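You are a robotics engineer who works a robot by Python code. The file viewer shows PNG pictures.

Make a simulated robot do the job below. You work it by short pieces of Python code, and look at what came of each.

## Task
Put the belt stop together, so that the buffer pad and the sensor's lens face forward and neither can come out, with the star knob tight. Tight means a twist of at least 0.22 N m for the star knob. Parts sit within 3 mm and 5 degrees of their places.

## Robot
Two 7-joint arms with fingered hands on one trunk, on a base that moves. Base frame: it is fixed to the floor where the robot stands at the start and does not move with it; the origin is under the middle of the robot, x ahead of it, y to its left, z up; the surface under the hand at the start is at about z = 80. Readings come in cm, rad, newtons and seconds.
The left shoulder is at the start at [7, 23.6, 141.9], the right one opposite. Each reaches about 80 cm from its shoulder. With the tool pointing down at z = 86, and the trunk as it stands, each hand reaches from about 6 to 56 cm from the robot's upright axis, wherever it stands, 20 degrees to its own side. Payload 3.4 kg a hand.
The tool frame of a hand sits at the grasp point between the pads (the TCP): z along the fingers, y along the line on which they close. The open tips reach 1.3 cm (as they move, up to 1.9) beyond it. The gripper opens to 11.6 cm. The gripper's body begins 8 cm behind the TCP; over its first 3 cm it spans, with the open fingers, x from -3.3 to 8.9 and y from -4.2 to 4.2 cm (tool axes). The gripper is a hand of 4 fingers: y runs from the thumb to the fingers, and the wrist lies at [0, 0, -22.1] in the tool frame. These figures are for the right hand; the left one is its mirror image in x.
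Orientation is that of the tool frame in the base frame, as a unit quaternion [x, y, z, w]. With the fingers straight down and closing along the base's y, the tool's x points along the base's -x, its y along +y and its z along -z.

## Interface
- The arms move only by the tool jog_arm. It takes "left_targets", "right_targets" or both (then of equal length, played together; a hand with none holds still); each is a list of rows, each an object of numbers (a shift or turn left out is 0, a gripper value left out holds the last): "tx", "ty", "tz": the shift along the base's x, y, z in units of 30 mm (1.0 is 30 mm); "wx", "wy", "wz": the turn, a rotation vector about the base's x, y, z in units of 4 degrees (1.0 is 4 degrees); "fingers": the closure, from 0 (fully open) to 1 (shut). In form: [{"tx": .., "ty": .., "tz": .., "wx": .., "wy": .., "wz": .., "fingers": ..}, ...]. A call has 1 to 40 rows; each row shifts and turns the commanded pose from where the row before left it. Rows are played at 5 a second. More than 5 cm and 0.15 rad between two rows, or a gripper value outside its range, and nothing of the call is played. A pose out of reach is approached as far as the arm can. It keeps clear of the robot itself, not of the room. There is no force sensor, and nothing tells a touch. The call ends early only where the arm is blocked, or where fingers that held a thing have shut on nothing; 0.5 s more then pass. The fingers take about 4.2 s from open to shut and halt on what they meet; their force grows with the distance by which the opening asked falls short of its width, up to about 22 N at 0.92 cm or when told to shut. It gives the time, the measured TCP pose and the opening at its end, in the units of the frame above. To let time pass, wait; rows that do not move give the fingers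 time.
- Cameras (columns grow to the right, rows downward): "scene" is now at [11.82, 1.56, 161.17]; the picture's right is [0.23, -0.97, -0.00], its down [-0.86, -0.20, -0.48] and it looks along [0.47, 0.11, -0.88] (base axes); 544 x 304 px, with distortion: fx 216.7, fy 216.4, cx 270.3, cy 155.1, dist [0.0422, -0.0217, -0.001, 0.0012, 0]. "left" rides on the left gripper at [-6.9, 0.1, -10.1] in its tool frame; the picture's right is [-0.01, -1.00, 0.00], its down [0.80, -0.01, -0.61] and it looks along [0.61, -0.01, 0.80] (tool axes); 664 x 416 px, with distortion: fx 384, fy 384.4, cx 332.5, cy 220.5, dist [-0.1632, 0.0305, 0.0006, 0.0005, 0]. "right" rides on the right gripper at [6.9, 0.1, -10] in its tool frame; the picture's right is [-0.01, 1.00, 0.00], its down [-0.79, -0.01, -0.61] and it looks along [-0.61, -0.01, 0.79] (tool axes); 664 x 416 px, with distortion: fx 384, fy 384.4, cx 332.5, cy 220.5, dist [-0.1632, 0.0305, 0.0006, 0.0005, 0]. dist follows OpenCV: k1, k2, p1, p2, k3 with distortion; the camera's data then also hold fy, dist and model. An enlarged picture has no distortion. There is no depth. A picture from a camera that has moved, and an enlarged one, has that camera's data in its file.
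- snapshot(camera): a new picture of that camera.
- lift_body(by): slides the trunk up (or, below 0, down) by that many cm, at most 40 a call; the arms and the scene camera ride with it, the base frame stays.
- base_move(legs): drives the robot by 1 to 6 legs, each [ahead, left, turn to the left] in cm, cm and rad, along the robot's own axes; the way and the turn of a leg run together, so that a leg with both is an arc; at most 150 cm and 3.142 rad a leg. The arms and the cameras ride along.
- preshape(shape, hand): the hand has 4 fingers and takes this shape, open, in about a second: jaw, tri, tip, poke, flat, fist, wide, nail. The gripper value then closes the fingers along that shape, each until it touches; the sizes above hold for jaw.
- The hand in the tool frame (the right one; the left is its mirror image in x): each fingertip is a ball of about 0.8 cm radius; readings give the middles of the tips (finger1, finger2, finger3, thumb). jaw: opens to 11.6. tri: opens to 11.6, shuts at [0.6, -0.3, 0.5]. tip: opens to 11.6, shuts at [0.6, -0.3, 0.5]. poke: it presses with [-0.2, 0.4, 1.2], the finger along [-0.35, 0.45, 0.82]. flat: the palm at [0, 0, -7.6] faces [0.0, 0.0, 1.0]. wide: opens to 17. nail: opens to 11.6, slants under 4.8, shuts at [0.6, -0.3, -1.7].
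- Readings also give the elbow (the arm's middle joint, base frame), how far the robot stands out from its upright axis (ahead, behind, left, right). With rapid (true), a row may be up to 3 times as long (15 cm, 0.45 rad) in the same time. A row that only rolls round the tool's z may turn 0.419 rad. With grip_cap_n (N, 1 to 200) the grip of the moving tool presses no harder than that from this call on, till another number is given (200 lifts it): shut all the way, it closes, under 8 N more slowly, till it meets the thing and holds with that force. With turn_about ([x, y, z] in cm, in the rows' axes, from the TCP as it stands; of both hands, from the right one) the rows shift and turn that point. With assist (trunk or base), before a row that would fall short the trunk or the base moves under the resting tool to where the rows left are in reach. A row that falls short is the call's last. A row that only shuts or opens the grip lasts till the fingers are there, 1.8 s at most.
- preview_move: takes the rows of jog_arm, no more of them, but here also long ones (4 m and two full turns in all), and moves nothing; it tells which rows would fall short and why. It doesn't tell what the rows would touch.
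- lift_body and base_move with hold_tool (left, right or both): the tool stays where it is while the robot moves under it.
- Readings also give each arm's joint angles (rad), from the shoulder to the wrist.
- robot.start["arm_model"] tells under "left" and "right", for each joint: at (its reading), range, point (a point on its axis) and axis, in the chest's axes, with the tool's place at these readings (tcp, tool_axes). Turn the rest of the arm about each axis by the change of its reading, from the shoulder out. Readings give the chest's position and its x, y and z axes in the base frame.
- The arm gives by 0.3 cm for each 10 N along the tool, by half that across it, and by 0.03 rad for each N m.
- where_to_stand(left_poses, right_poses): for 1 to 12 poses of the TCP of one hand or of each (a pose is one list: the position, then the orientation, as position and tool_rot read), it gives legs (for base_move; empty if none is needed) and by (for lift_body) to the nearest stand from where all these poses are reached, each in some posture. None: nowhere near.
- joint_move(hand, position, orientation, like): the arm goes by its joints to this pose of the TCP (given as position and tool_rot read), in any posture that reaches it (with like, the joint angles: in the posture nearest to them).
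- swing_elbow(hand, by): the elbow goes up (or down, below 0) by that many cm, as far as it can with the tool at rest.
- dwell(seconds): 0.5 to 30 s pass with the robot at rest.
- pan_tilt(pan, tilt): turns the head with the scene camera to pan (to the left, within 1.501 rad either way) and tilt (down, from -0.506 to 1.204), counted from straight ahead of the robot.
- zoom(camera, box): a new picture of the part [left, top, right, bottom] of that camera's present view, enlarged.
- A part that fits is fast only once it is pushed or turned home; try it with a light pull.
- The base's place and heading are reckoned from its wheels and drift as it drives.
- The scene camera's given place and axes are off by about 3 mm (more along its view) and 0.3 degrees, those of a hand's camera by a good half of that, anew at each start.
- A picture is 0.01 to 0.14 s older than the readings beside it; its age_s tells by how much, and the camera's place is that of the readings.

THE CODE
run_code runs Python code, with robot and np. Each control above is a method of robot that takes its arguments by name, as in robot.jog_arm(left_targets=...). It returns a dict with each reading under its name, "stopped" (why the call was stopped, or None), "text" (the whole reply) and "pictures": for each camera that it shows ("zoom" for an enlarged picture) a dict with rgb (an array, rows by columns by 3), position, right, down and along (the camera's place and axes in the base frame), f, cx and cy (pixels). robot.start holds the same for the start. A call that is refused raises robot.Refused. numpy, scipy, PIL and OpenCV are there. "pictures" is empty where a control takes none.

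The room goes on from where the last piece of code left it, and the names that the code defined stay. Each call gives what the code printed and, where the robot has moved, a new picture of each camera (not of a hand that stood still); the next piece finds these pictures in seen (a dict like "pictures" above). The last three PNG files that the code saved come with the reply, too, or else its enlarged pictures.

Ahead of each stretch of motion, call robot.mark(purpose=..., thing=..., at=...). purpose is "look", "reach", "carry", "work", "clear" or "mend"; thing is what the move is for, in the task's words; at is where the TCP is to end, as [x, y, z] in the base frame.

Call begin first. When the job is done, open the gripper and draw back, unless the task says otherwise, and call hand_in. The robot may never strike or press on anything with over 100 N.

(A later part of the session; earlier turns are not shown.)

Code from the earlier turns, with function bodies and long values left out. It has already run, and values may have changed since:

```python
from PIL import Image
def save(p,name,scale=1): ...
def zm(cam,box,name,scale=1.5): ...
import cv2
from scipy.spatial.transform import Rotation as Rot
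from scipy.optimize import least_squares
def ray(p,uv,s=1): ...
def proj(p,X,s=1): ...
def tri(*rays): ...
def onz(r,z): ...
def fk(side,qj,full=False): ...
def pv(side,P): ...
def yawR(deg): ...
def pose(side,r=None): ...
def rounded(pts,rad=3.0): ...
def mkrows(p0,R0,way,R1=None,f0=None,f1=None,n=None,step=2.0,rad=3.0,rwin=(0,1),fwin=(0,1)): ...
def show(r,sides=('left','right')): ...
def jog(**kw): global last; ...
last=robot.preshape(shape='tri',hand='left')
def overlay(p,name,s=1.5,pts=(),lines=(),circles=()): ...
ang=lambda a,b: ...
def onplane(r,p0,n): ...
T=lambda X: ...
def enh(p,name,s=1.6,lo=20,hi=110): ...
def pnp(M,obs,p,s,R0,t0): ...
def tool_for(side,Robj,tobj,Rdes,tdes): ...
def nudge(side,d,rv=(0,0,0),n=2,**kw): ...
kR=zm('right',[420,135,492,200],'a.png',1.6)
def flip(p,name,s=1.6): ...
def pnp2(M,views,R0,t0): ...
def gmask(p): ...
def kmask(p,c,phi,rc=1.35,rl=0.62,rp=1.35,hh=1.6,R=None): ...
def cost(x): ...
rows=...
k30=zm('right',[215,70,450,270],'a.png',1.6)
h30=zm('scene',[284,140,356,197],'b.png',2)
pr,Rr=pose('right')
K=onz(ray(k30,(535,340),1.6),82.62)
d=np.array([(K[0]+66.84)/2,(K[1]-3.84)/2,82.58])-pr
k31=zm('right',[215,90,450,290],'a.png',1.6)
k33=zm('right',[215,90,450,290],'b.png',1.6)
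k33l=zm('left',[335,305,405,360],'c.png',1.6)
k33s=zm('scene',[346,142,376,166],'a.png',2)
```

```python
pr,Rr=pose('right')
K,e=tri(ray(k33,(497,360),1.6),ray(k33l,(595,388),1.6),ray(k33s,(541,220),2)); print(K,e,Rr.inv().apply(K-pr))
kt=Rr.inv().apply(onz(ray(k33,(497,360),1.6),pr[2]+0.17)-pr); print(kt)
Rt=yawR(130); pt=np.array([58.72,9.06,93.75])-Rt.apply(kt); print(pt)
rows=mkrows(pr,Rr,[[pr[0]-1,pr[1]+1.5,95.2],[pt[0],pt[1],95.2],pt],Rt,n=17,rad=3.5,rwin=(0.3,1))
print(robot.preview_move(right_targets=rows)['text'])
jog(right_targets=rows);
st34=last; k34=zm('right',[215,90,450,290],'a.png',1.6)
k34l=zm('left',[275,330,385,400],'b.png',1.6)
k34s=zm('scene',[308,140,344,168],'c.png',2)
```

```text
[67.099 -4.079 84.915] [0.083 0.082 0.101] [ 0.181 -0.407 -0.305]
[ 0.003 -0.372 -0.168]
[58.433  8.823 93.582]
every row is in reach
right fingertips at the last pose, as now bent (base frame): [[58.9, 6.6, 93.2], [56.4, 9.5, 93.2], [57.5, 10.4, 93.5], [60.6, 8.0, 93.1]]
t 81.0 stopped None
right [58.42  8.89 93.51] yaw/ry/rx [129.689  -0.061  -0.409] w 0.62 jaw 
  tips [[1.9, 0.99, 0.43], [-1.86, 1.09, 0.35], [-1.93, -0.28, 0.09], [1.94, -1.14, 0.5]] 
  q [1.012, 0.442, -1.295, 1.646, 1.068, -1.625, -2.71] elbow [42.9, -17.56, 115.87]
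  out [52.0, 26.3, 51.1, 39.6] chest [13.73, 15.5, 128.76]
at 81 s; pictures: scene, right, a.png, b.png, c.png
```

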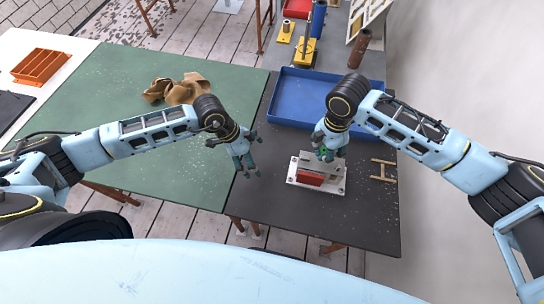

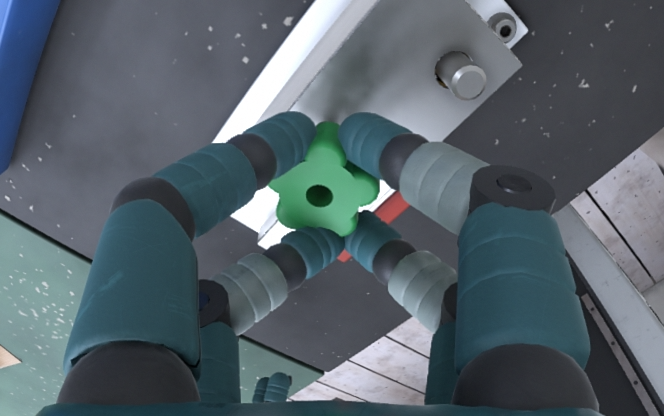

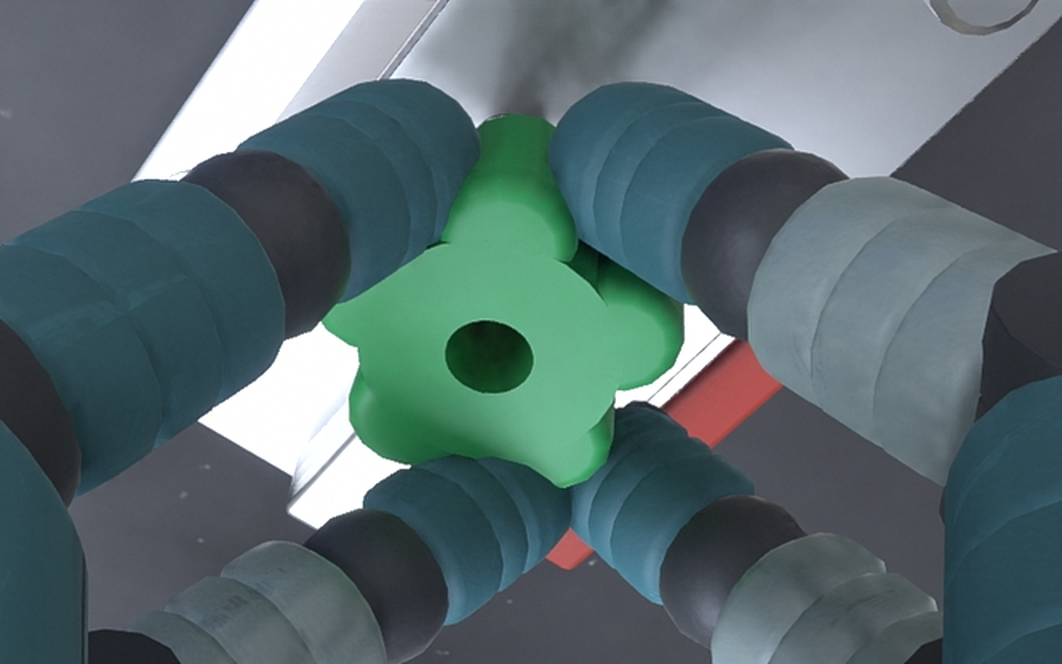

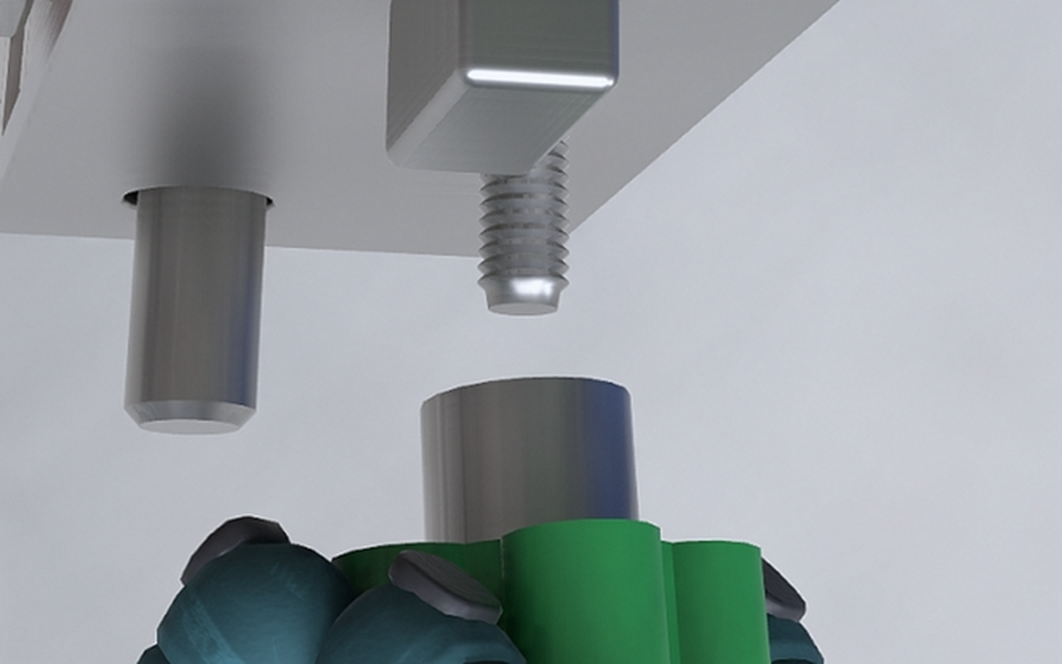

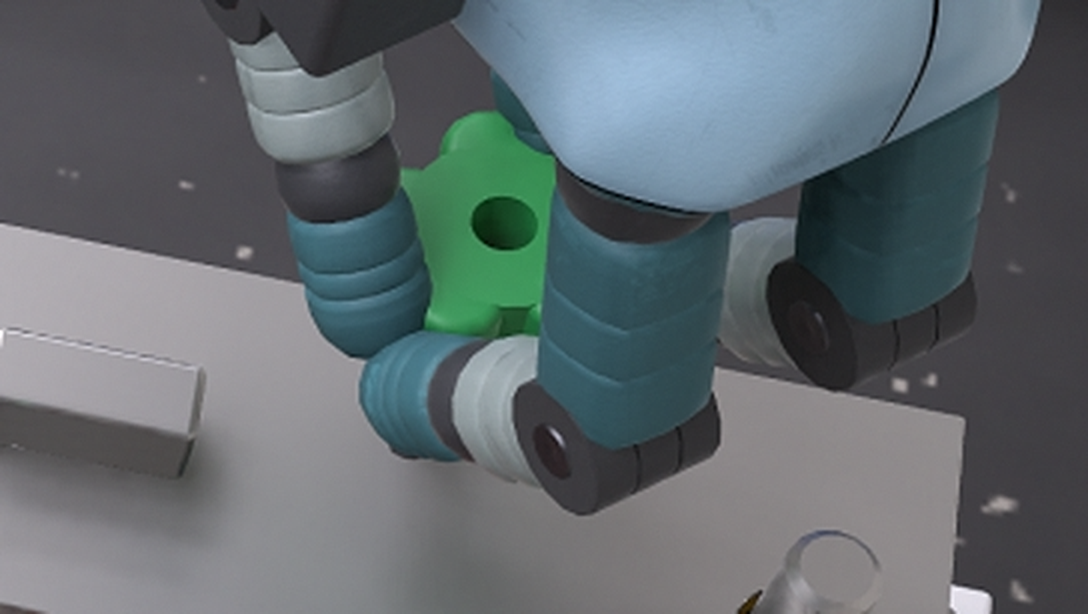

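```python
k34m=zm('left',[290,355,370,412],'a.png',1.6)
print('hole',*tri(ray(k34,(489,357),1.6),ray(k34s,(504,223),2)))
STUD,e=tri(ray(h30,(561,178),2),ray(k34l,(523,309),1.6)); print('stud top',STUD,e)
print('plug',*tri(ray(h30,(751,283),2),ray(k34l,(190,426),1.6)),*tri(ray(k34s,(834,569),2),ray(k34l,(190,426),1.6)))
def cyl_lines(c,R,o,r,z0,z1):
    t=np.linspace(0,2*np.pi,41); return [R.apply(np.c_[o[0]+r*np.cos(t),o[1]+r*np.sin(t),np.full(41,z)])+c for z in (z0,z1)]
def cls(p):
    a=p['rgb'].astype(float); hsv=cv2.cvtColor(p['rgb'],cv2.COLOR_RGB2HSV).astype(float)
    g=(hsv[...,0]>55)&(hsv[...,0]<82)&(hsv[...,1]>60)
    f=(hsv[...,0]>=85)&(hsv[...,0]<108)&(hsv[...,1]>70)|((a.max(2)<105)&~g)
    f=cv2.dilate(f.astype(np.uint8),np.ones((3,3)))>0
    return g,f
out=[]
for p in (k34,k34m,k34s):
    g,f=cls(p); im=p['rgb'].copy(); im[g]=(0,255,0); im[f]=(255,0,255); out.append(cv2.resize(im,(664,415)))
Image.fromarray(np.concatenate(out[:2],1)).save('b.png'); Image.fromarray(out[2]).save('c.png')
```

```text
hole [58.977  9.041 93.848] [0.044 0.044]
stud top [58.738  9.019 90.388] [0.041 0.041]
plug [56.529  3.619 90.66 ] [0.052 0.052] [56.575  3.627 90.686] [0.001 0.001]
at 81 s; pictures: a.png, b.png, c.png
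```

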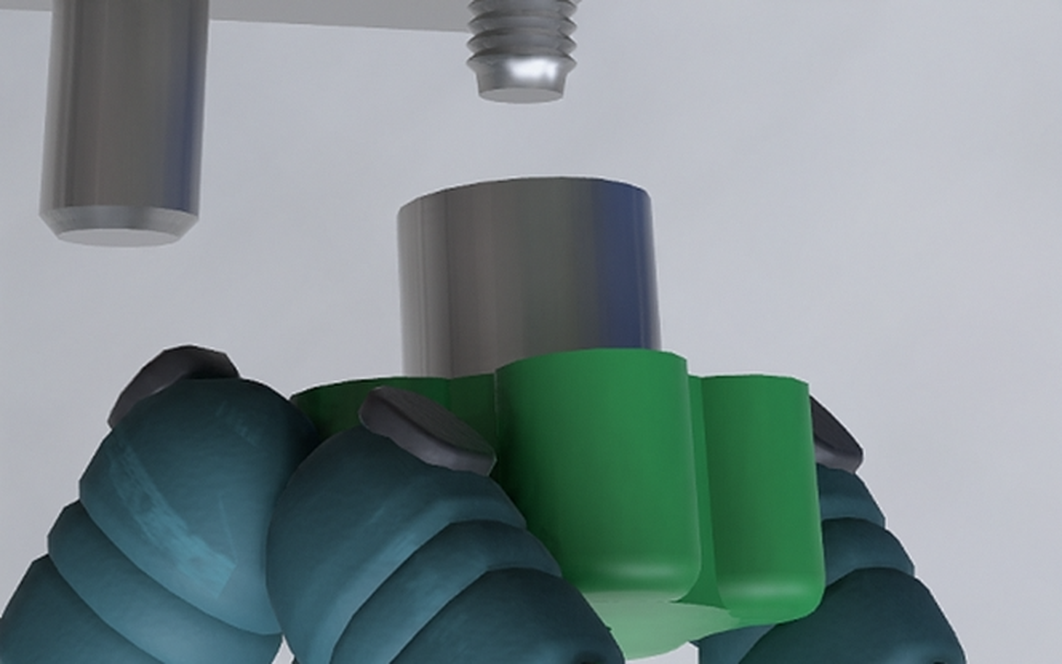

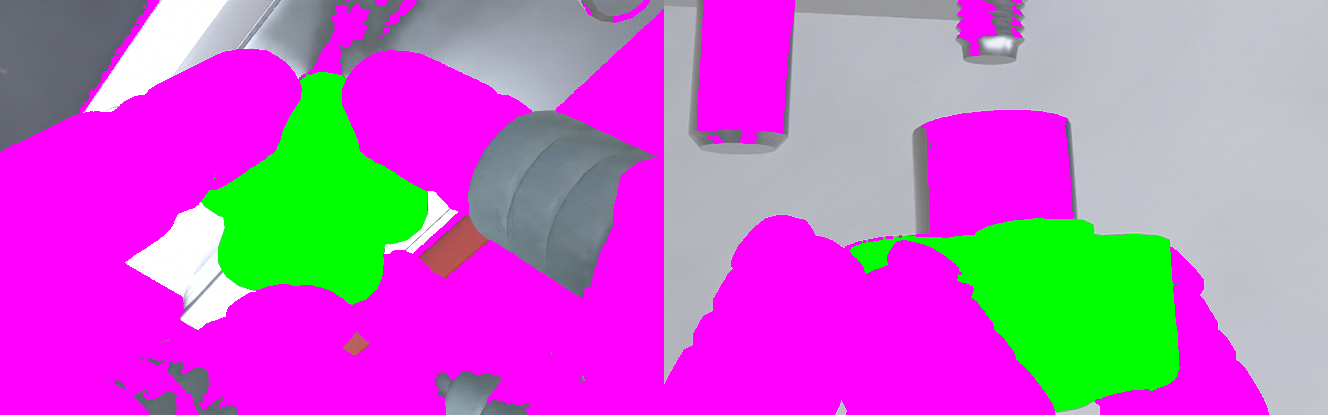

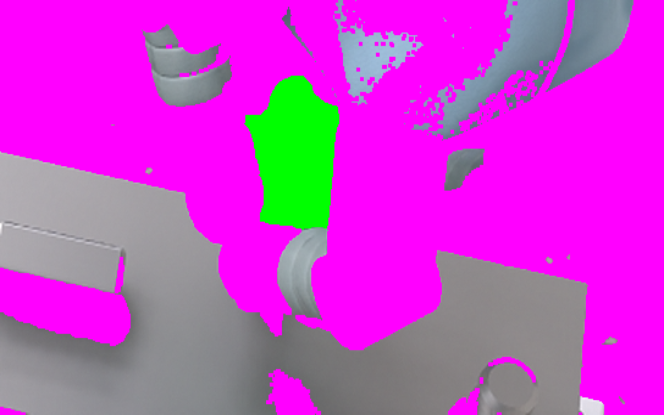

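```python
tt=np.linspace(0,2*np.pi,72,endpoint=False)
def kparts(sh):
    rc,rl,rp,hh,rh,H=sh; parts=[]
    ring=lambda o,prof: np.concatenate([np.c_[o[0]+r*np.cos(tt),o[1]+r*np.sin(tt),np.full(len(tt),z)] for r,z in prof])
    parts.append(ring((0,0),[(rc,0),(rc,-hh)]))
    for i in range(5):
        a=np.radians(72*i); parts.append(ring((rp*np.cos(a),rp*np.sin(a)),[(rl-0.2,0),(rl-0.06,-0.06),(rl,-0.2),(rl,-hh)]))
    parts.append(ring((0,0),[(rh,-hh),(rh,-H+0.04),(rh-0.04,-H)]))
    return parts
def sd(p,s,parts,R,c,pts):
    hs=[cv2.convexHull(proj(p,R.apply(P)+c,s).astype(np.float32)) for P in parts]
    return np.array([max(cv2.pointPolygonTest(h,(float(u),float(v)),True) for h in hs) for u,v in pts])*np.linalg.norm(c-p['position'])/(p['f']*s)
def kR_(x): return Rot.from_rotvec(np.radians([x[0],x[1],0]))*Rot.from_euler('z',x[2],degrees=True)
def lsq(f,x0,steps):
    steps=np.array(steps,float)
    def jac(x): return np.stack([(f(x+np.eye(len(x))[i]*steps[i])-f(x-np.eye(len(x))[i]*steps[i]))/(2*steps[i]) for i in range(len(x))],1)
    return least_squares(f,np.array(x0,float),jac=jac,x_scale=steps,max_nfev=40)
hubL=[(397,225),(400,300),(403,372),(405,203),(440,190),(490,180),(545,177),(600,179),(640,187),(653,215),(657,280),(661,345)]
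grL=[(810,390),(817,480),(825,570),(815,610),(780,623),(750,375),(686,358),(400,377),(330,383),(295,394),(630,659),(670,651),(740,630),(510,361),(560,351),(610,348),(650,350)]
grR=[(683,320),(672,362),(645,384),(612,420),(606,462),(570,487),(535,480),(400,463),(362,441),(349,400),(357,365),(330,335),(515,114),(545,121)]
grS=[(480,111),(447,130),(440,155),(412,169)]
g31=[(530,128),(470,170),(597,170),(410,208),(362,235),(344,315),(375,371),(402,440),(425,477),(465,490),(533,471),(600,489),(645,474),(664,435),(695,369),(721,315),(703,235),(655,208)]
def f(x):
    parts=kparts(x[6:12]); R=kR_(x[3:6]); c=x[:3]
    r=[sd(k34m,1.6,parts[6:],R,c,hubL),sd(k34m,1.6,parts[:6],R,c,grL),sd(k34,1.6,parts[:6],R,c+x[12:15],grR),sd(k34s,2,parts[:6],R,c,grS)]
    o,d=ray(k34,(489,357),1.6); r.append(2*np.cross(c+x[12:15]-o,d)); o,d=ray(k34s,(504,223),2); r.append(2*np.cross(c-o,d)); r.append(0.1*x[12:15])
    r.append(sd(k31,1.6,parts[:6],kR_([0,0,44.3]),onz(ray(k31,(533,368),1.6),x[15]),g31))
    return np.concatenate(r)
o=lsq(f,[58.97,9.04,93.8,0,3,44+50-12,1.3,0.65,1.26,1.55,0.9,2.7,0,0,0,82.6],[.01]*3+[.3]*3+[.01]*10)
print(o.x,np.sqrt(np.mean(o.fun**2))); SH=o.x[6:12]; RK=kR_(o.x[3:6]); cK=o.x[:3]
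print('bottom',cK+RK.apply([0,0,-SH[5]]),'stud',STUD)
```

```text
[58.979  8.996 93.819 -5.076  2.346 85.629  1.328  0.648  1.267  1.383  0.912  2.722 -0.04   0.169 -0.121 82.637] 0.013066328266142783
bottom [58.868  8.755 91.109] stud [58.738  9.019 90.388]
at 81 s; pictures: none, as the robot has not moved
```

```python
pr,Rr=pose('right')
pt,Rt=tool_for('right',RK,cK,kR_([0,0,o.x[5]]),[58.73,9.02,90.39+2.72+0.2]); print(pt-pr)
jog(right_targets=mkrows(pr,Rr,[pt],Rt,n=4));
st35=last; k35=zm('right',[215,90,450,290],'a.png',1.6)
k35m=zm('left',[290,350,370,407],'b.png',1.6)
k35s=zm('scene',[308,140,344,168],'c.png',2)
```

```text
[-0.236  0.052 -0.539]
t 82.4 stopped None
right [58.25  9.   93.1 ] yaw/ry/rx [129.886  -2.234   4.775] w 0.66 jaw 
  tips [[1.9, 0.99, 0.43], [-1.86, 1.09, 0.35], [-1.88, -0.3, 0.07], [1.94, -1.14, 0.5]] 
  q [0.965, 0.513, -1.274, 1.726, 1.049, -1.529, -2.712] elbow [41.57, -19.28, 115.19]
  out [51.2, 26.3, 51.1, 41.4] chest [13.72, 15.49, 128.76]
at 82 s; pictures: scene, right, a.png, b.png, c.png
```

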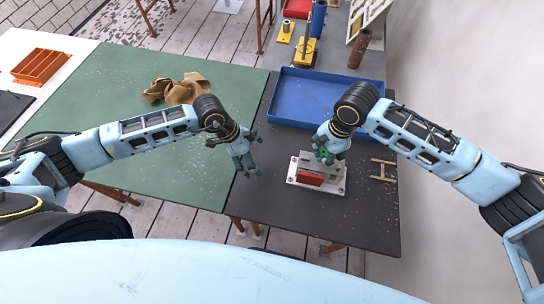

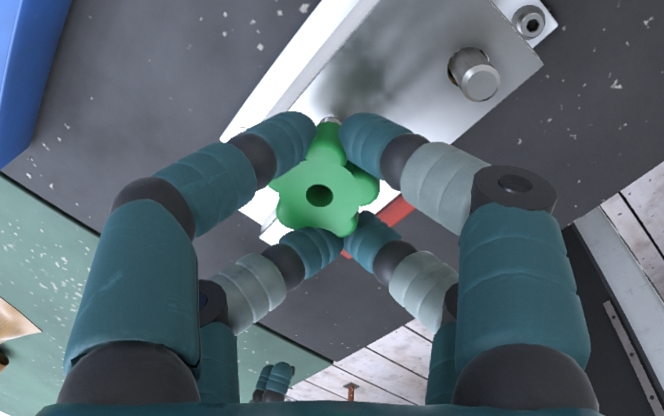

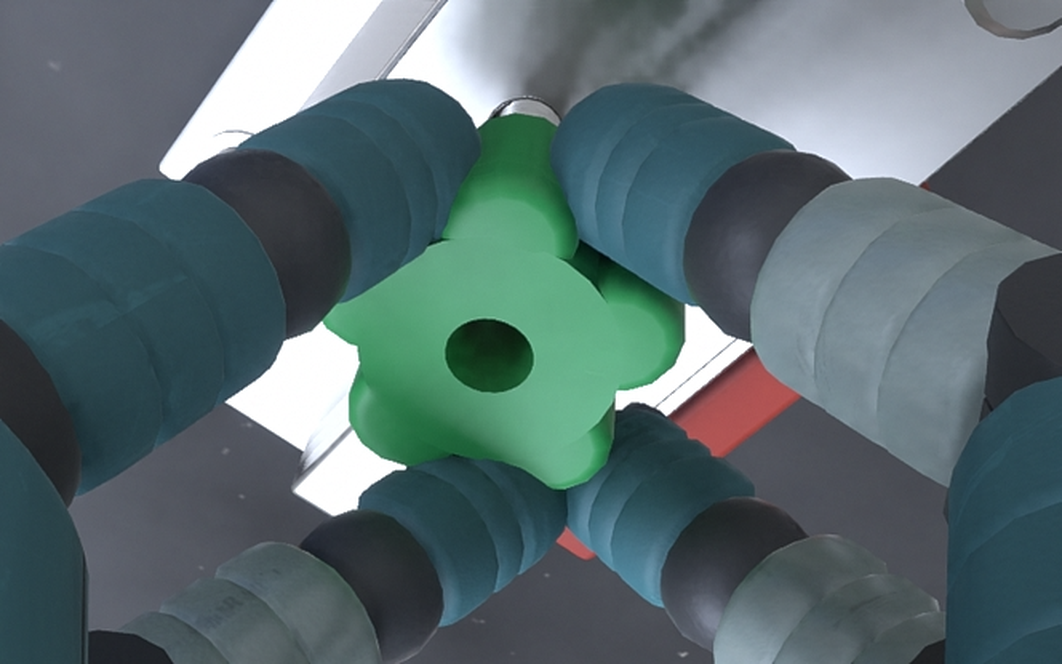

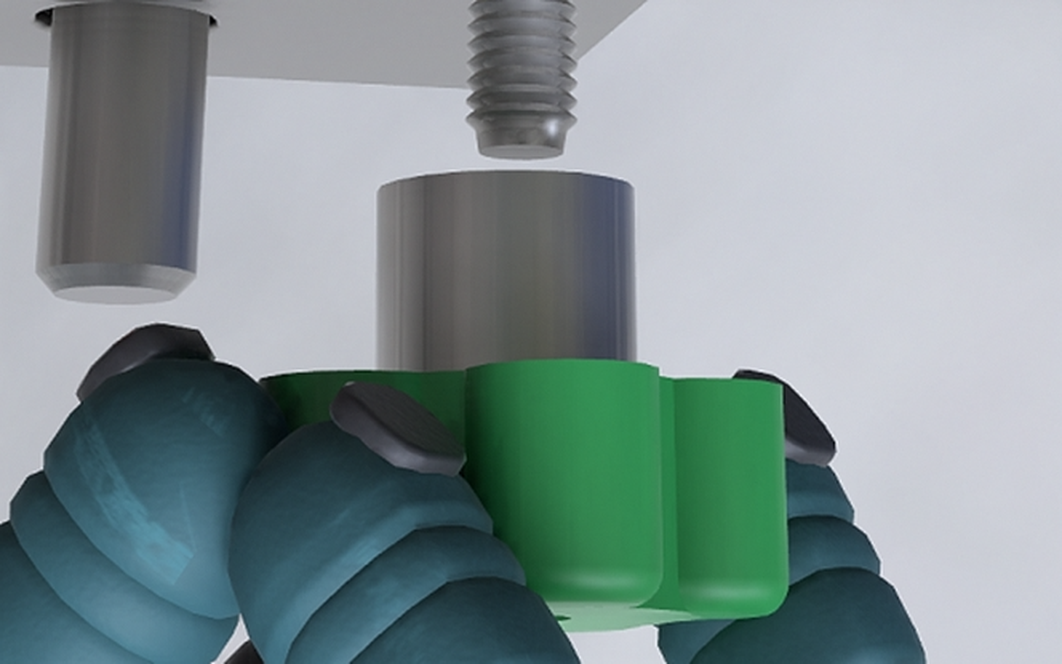

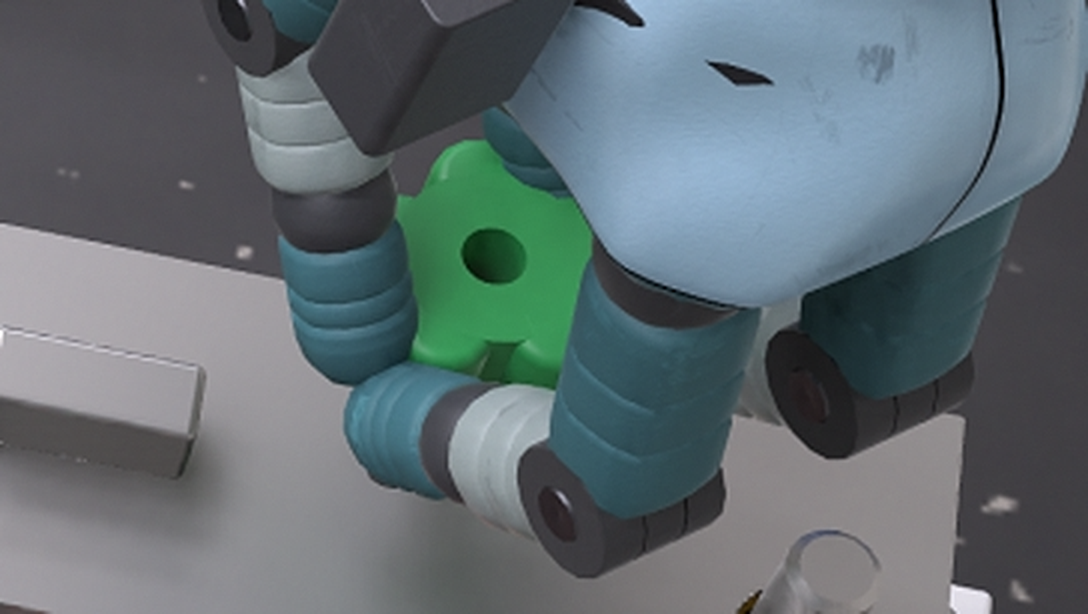

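```python
PARTS=kparts(SH)
def kfit(x0,pL,hubL,grL,pS,holeS,pR=None,holeR=None,grR=None):
    def f(x):
        R=kR_(x[3:6]); c=x[:3]
        r=[sd(pL,1.6,PARTS[6:],R,c,hubL),sd(pL,1.6,PARTS[:6],R,c,grL)]
        o,d=ray(pS,holeS,2); r.append(2*np.cross(c-o,d)); r.append(0.1*x[6:9])
        if pR is not None:
            r.append(sd(pR,1.6,PARTS[:6],R,c+x[6:9],grR)); o,d=ray(pR,holeR,1.6); r.append(2*np.cross(c+x[6:9]-o,d))
        return np.concatenate(r)
    o=lsq(f,list(x0)+[0,0,0],[.01]*3+[.3]*3+[.01]*3); R=kR_(o.x[3:6])
    print(o.x,np.sqrt(np.mean(o.fun**2)),'bottom',o.x[:3]+R.apply([0,0,-SH[5]])); return o.x
x35=kfit([58.7,9,93.3,0,0,85.6],k35m,[(377,200),(377,280),(377,365),(385,184),(430,175),(500,171),(570,172),(620,179),(635,195),(636,280),(637,355)],
 [(783,390),(786,480),(789,570),(778,610),(745,620),(720,379),(658,366),(400,372),(300,372),(262,379),(580,631),(480,365),(560,359),(620,360)],k35s,(494,256),k35,(489,356),grR)
d=STUD-(x35[:3]+kR_(x35[3:6]).apply([0,0,-SH[5]])); print(d)
```

```text
[58.712  9.011 93.381  0.433  0.754 85.933 -0.097  0.314 -0.205] 0.014219355838396888 bottom [58.676  9.032 90.659]
[ 0.062 -0.013 -0.271]
at 82 s; pictures: none, as the robot has not moved
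```

```python
jog(right_targets=[dict(tx=0.09/3,tz=-0.1/3)]+[dict(tz=-0.15/3)]*3);
st36=last; k36=zm('right',[215,90,450,290],'a.png',1.6)
k36m=zm('left',[290,350,370,407],'b.png',1.6)
k36s=zm('scene',[308,140,344,168],'c.png',2)
```

```text
t 83.8 stopped None
right [58.16  8.95 92.53] yaw/ry/rx [129.992  -2.389   4.579] w 0.61 jaw 
  tips [[1.9, 0.99, 0.43], [-1.86, 1.09, 0.35], [-1.88, -0.3, 0.07], [1.94, -1.14, 0.5]] 
  q [0.956, 0.511, -1.281, 1.716, 1.04, -1.515, -2.717] elbow [41.55, -19.11, 115.02]
  out [51.3, 26.3, 51.1, 41.4] chest [13.74, 15.49, 128.76]
at 84 s; pictures: scene, right, a.png, b.png, c.png
```

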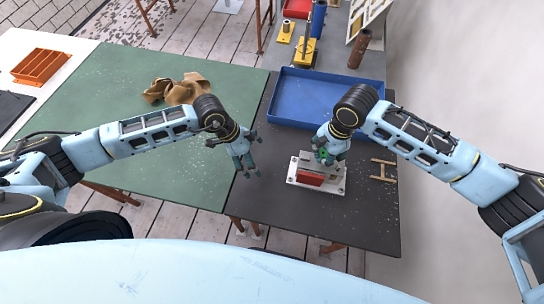

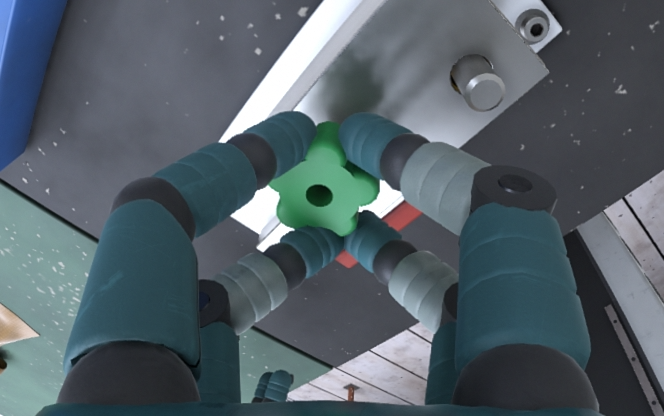

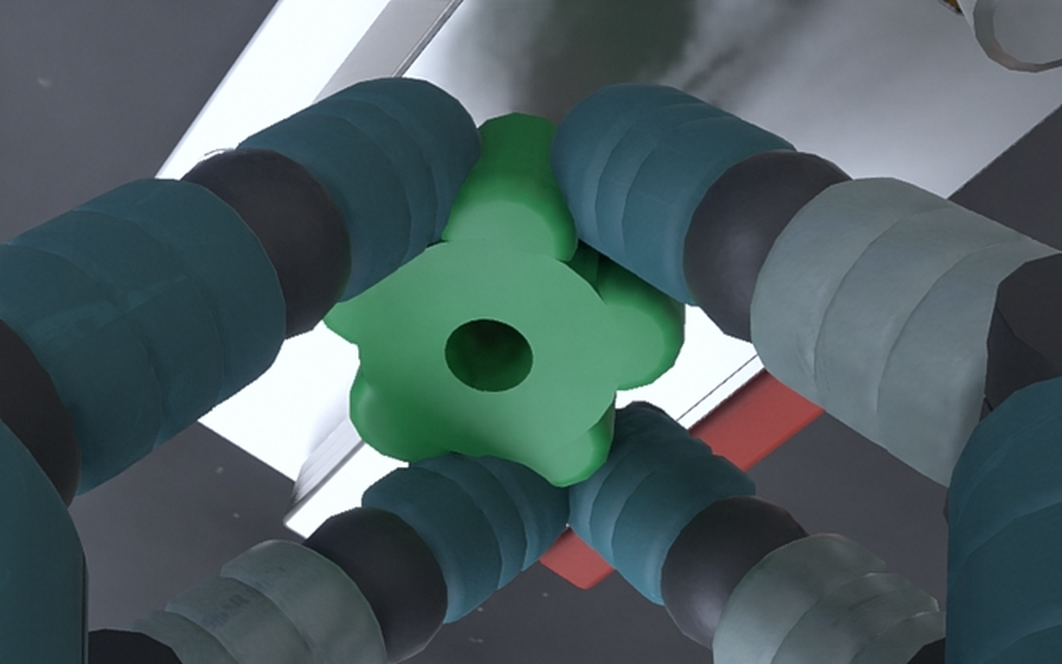

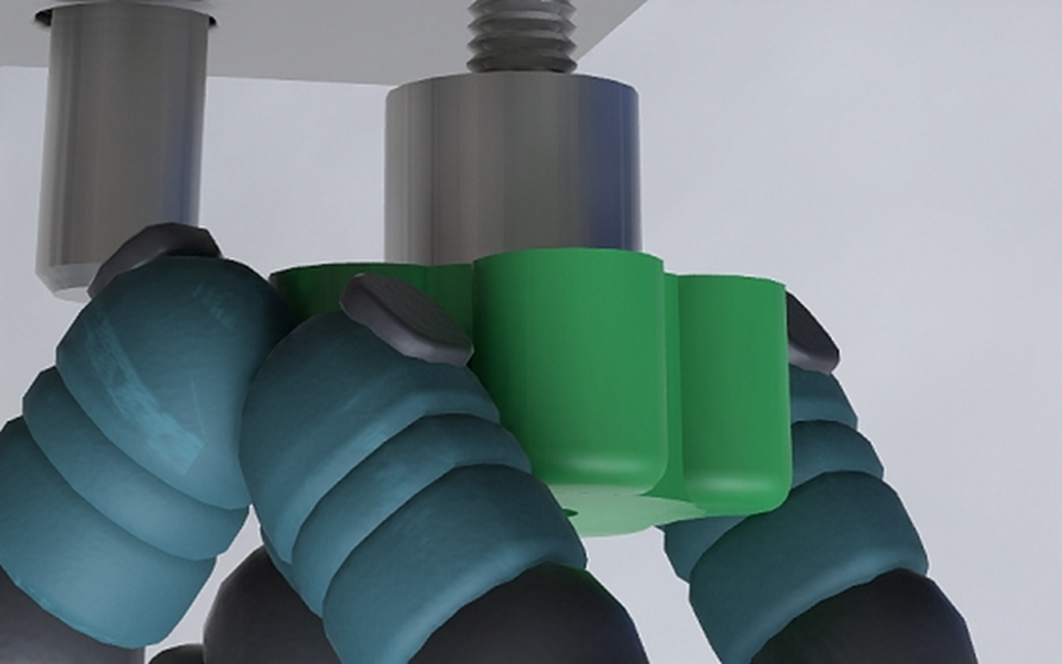

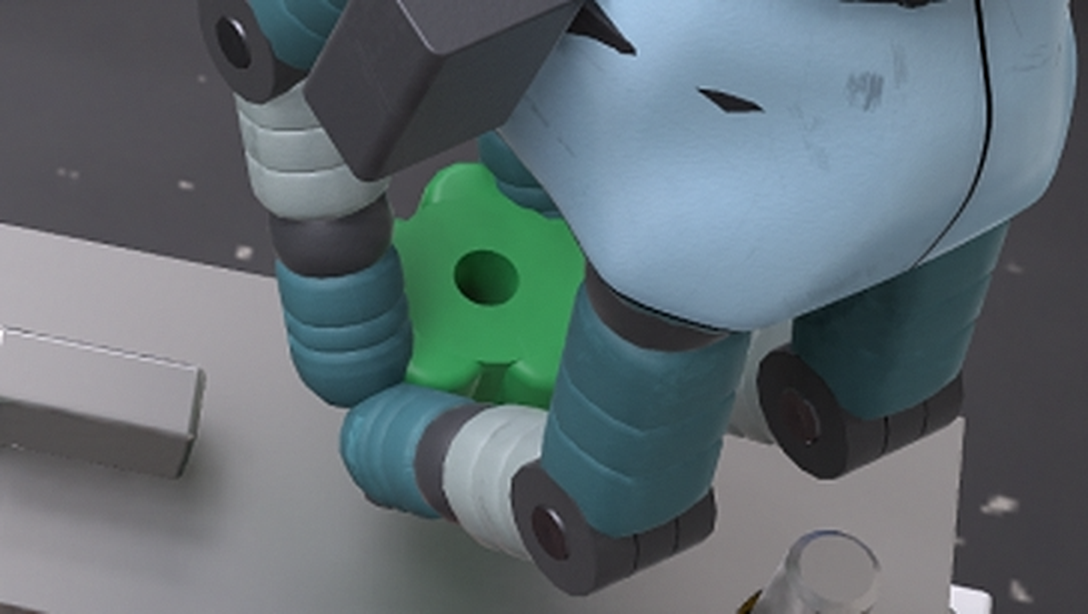

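```python
def holepix(p,guess,rad=45):
    a=p['rgb'].astype(float); g=a[...,1]; yy,xx=np.mgrid[:g.shape[0],:g.shape[1]]
    r=np.hypot(xx-guess[0],yy-guess[1]); ref=np.median(g[(r>rad-8)&(r<rad)])
    m=((g<0.68*ref)&(r<rad)).astype(np.uint8); n,lab,st,ce=cv2.connectedComponentsWithStats(m)
    i=1+np.argmax(st[1:,4]); return ce[i],st[i,4]
def headrow():
    p=robot.zoom(camera='left',box=[290,335,370,400])['pictures']['zoom']; g,_=cls(p)
    rows=np.where(g.sum(1)>12)[0]; return p,rows.min(),rows.max()
h0=holepix(k36,(305,222)); p,a0,b0=headrow(); ppc=p['f']/30.2*1.13; print(h0,a0,b0,p['f'])
for i in range(4):
    last=robot.jog_arm(right_targets=[dict(tx=(0.03 if i==0 else 0)/3,tz=-0.14/3)]*2)
    kk=zm('right',[215,90,450,290],'a.png',1.6); h=holepix(kk,(305,222)); p,a,b=headrow(); print(last['right_position'],h,a,b,last['right_fingertips'])
    moved=a0-a; a0=a
    if np.linalg.norm(h[0]-h0[0])>1.6 or moved<9: break
save(p,'b.png',1.6); k37m=p; k37=kk; st37=last
k37s=zm('scene',[308,140,344,168],'c.png',2)
```

```text
(array([305.026, 221.708]), np.int32(1955)) 229 414 2265.8
[58.37, 8.95, 92.36] (array([305.144, 222.15 ]), np.int32(1953)) 208 414 [[1.9, 0.99, 0.43], [-1.86, 1.09, 0.35], [-1.88, -0.3, 0.07], [1.94, -1.14, 0.5]]
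[58.36, 8.92, 91.93] (array([306.37 , 221.576]), np.int32(1931)) 181 400 [[1.91, 1.11, 0.43], [-1.86, 1.09, 0.35], [-1.88, -0.3, 0.07], [1.94, -1.14, 0.5]]
[58.24, 8.86, 91.76] (array([306.332, 219.325]), np.int32(1982)) 162 397 [[1.91, 1.11, 0.43], [-1.86, 0.96, 0.39], [-1.84, -0.38, 0.09], [2.09, -1.09, 0.49]]
at 87 s; pictures: scene, right, a.png, b.png, c.png
```

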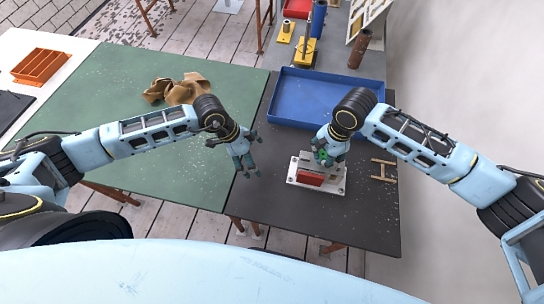

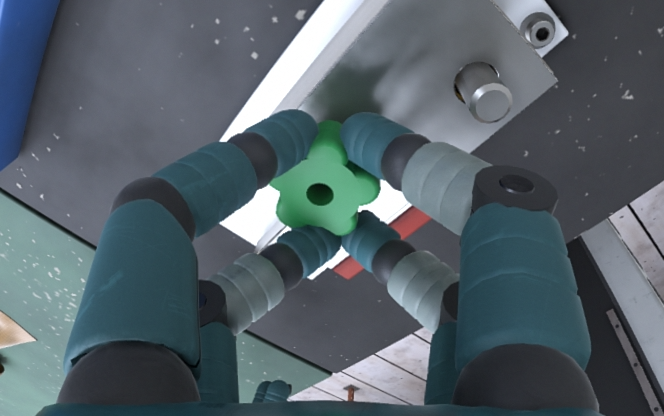

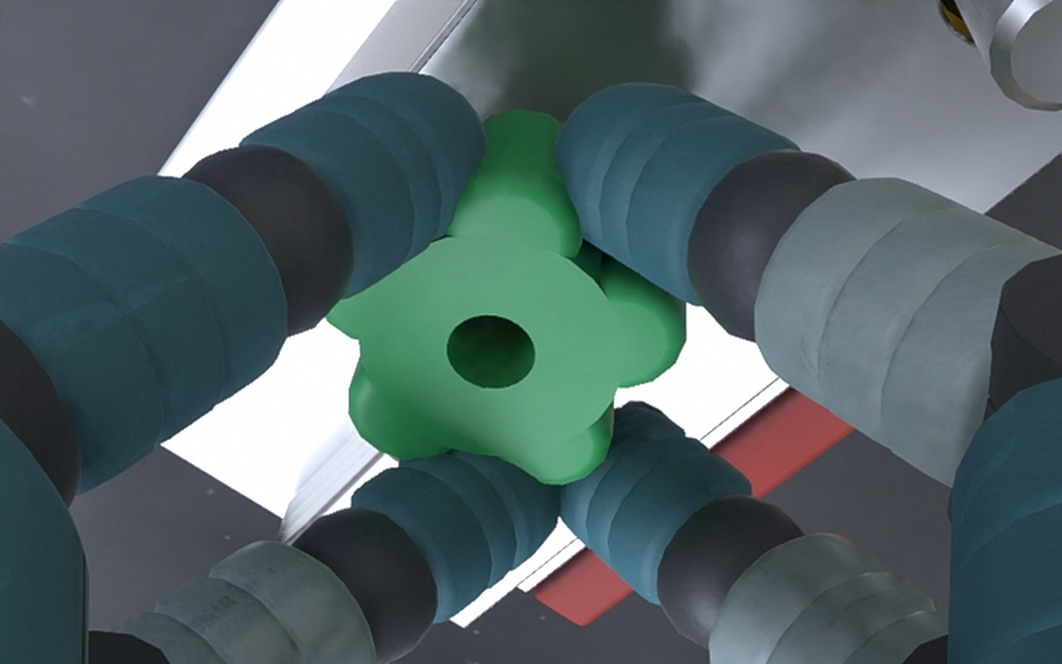

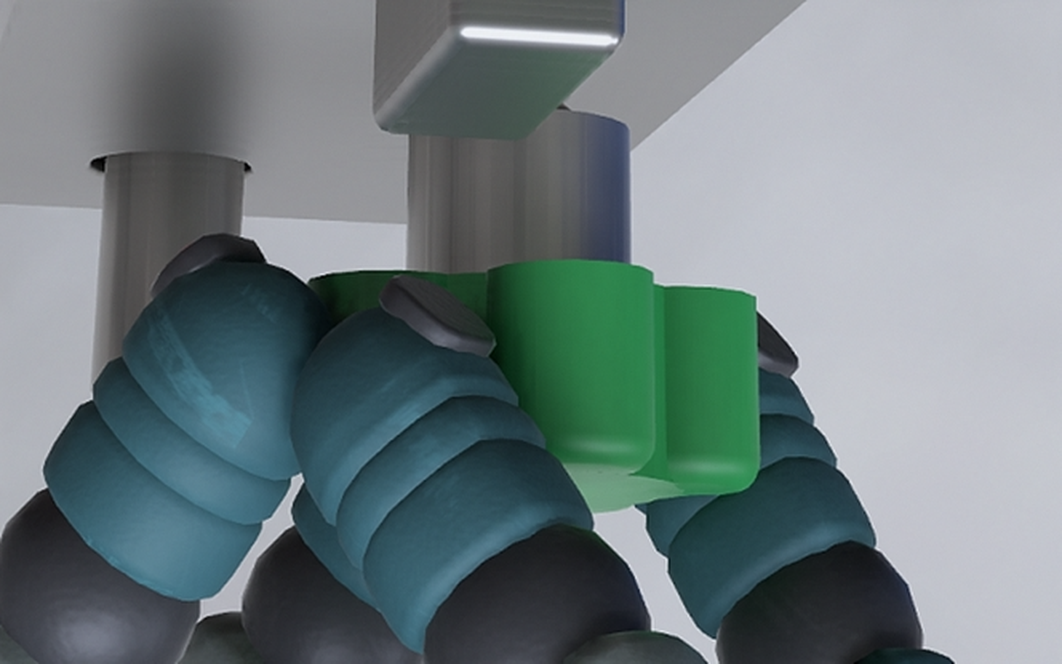

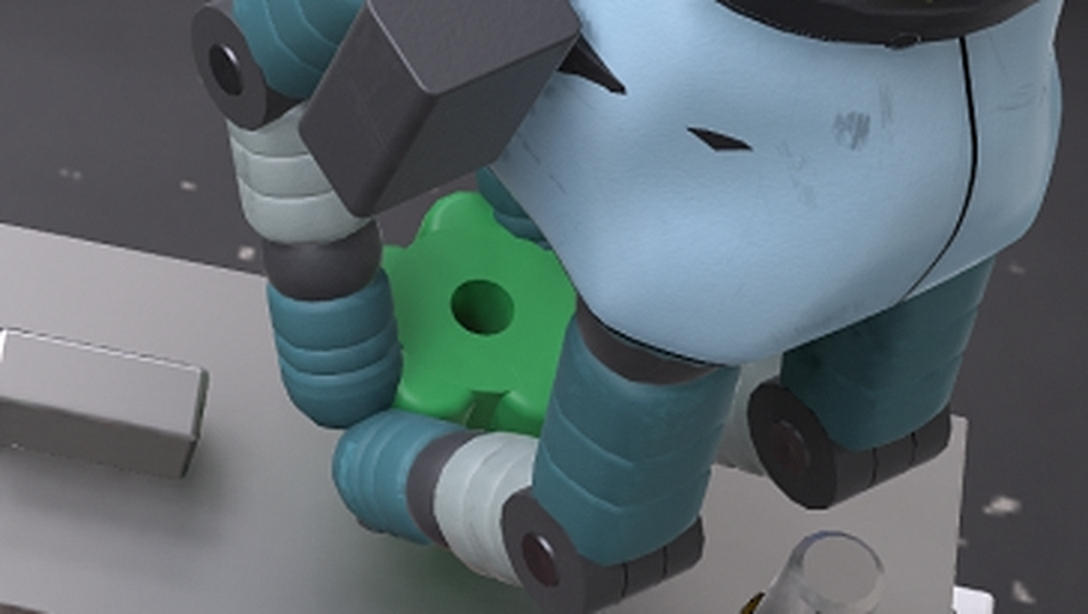

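```python
grR37=[(u+1.5,v-3) for u,v in grR[:12]]+[(520,109),(552,117)]
x37=kfit([58.7,9,91.8,0,0,85.6],k37m,[(408,140),(407,200),(407,265),(570,111),(605,116),(628,126),(630,150),(631,200),(631,255)],
 [(756,305),(758,400),(759,460),(748,487),(720,495),(700,287),(750,293),(400,271),(340,272),(312,278),(600,511),(630,507),(500,265),(560,260),(620,263)],k37s,(482,307),k37,(490.5,351.5),grR37)
last=robot.jog_arm(right_targets=[dict(tz=-0.1/3)]*2)
kk=zm('right',[215,90,450,290],'a.png',1.6); h=holepix(kk,(305,222)); p,a,b=headrow(); print(last['right_position'],h,a,b,last['right_fingertips'])
save(p,'b.png',1.6); k38m=p; k38=kk; st38=last
k38s=zm('scene',[308,140,344,168],'c.png',2)
```

```text
[58.772  8.908 91.878  0.135  0.467 86.03  -0.049  0.17  -0.077] 0.015347460696601733 bottom [58.75   8.914 89.156]
[58.2, 8.98, 91.58] (array([306.739, 220.941]), np.int32(1957)) 149 384 [[1.91, 1.11, 0.43], [-1.94, 1.21, 0.42], [-1.9, -0.38, 0.08], [1.96, -1.04, 0.39]]
at 88 s; pictures: scene, a.png, b.png, c.png
```

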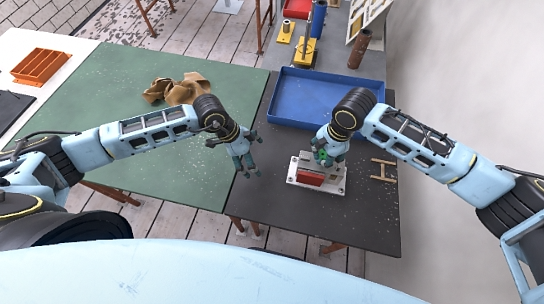

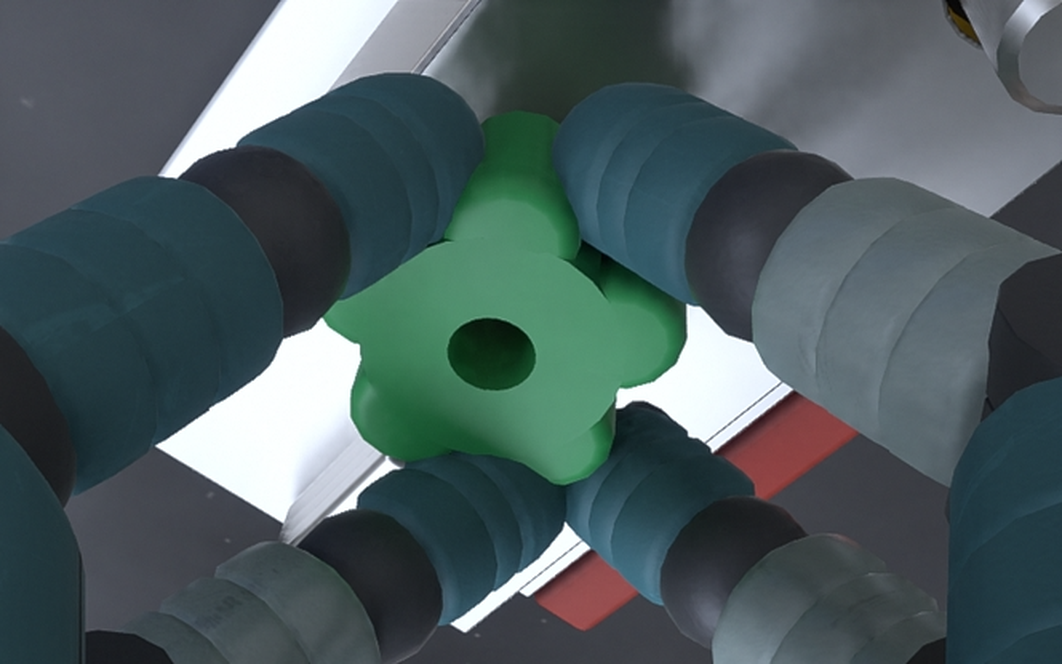

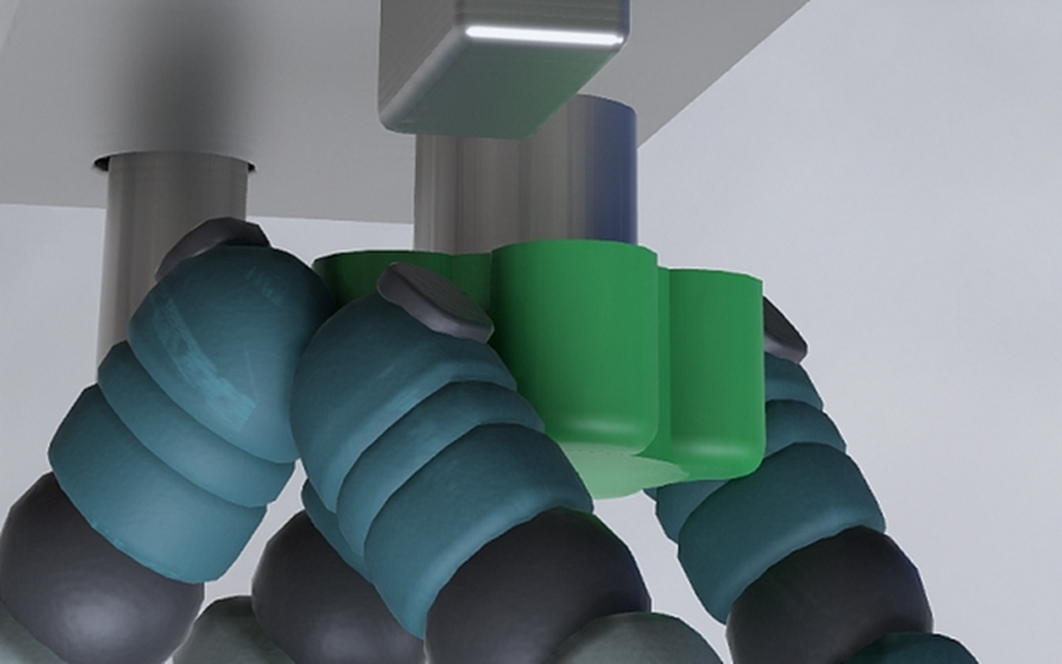

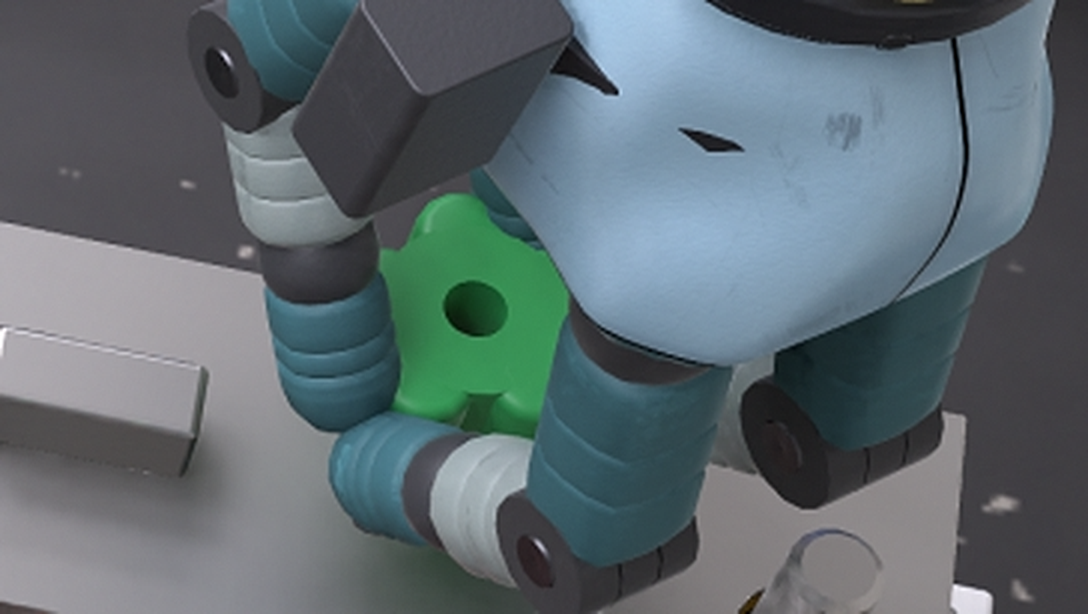

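```python
last=robot.jog_arm(right_targets=[dict(tx=-0.02/3,tz=-0.11/3)]*2)
kk=zm('right',[215,90,450,290],'a.png',1.6); h=holepix(kk,(305,222)); p,a,b=headrow(); print(last['right_position'],h,a,b,last['right_fingertips'])
save(p,'b.png',1.6); k39m=p; k39=kk; st39=last
k39s=zm('scene',[308,140,344,168],'c.png',2)
```

```text
[58.22, 9.01, 91.56] (array([308.763, 220.524]), np.int32(1958)) 149 383 [[1.91, 1.11, 0.43], [-1.86, 1.01, 0.41], [-1.9, -0.38, 0.08], [1.84, -1.04, 0.38]]
at 89 s; pictures: scene, a.png, b.png, c.png
```

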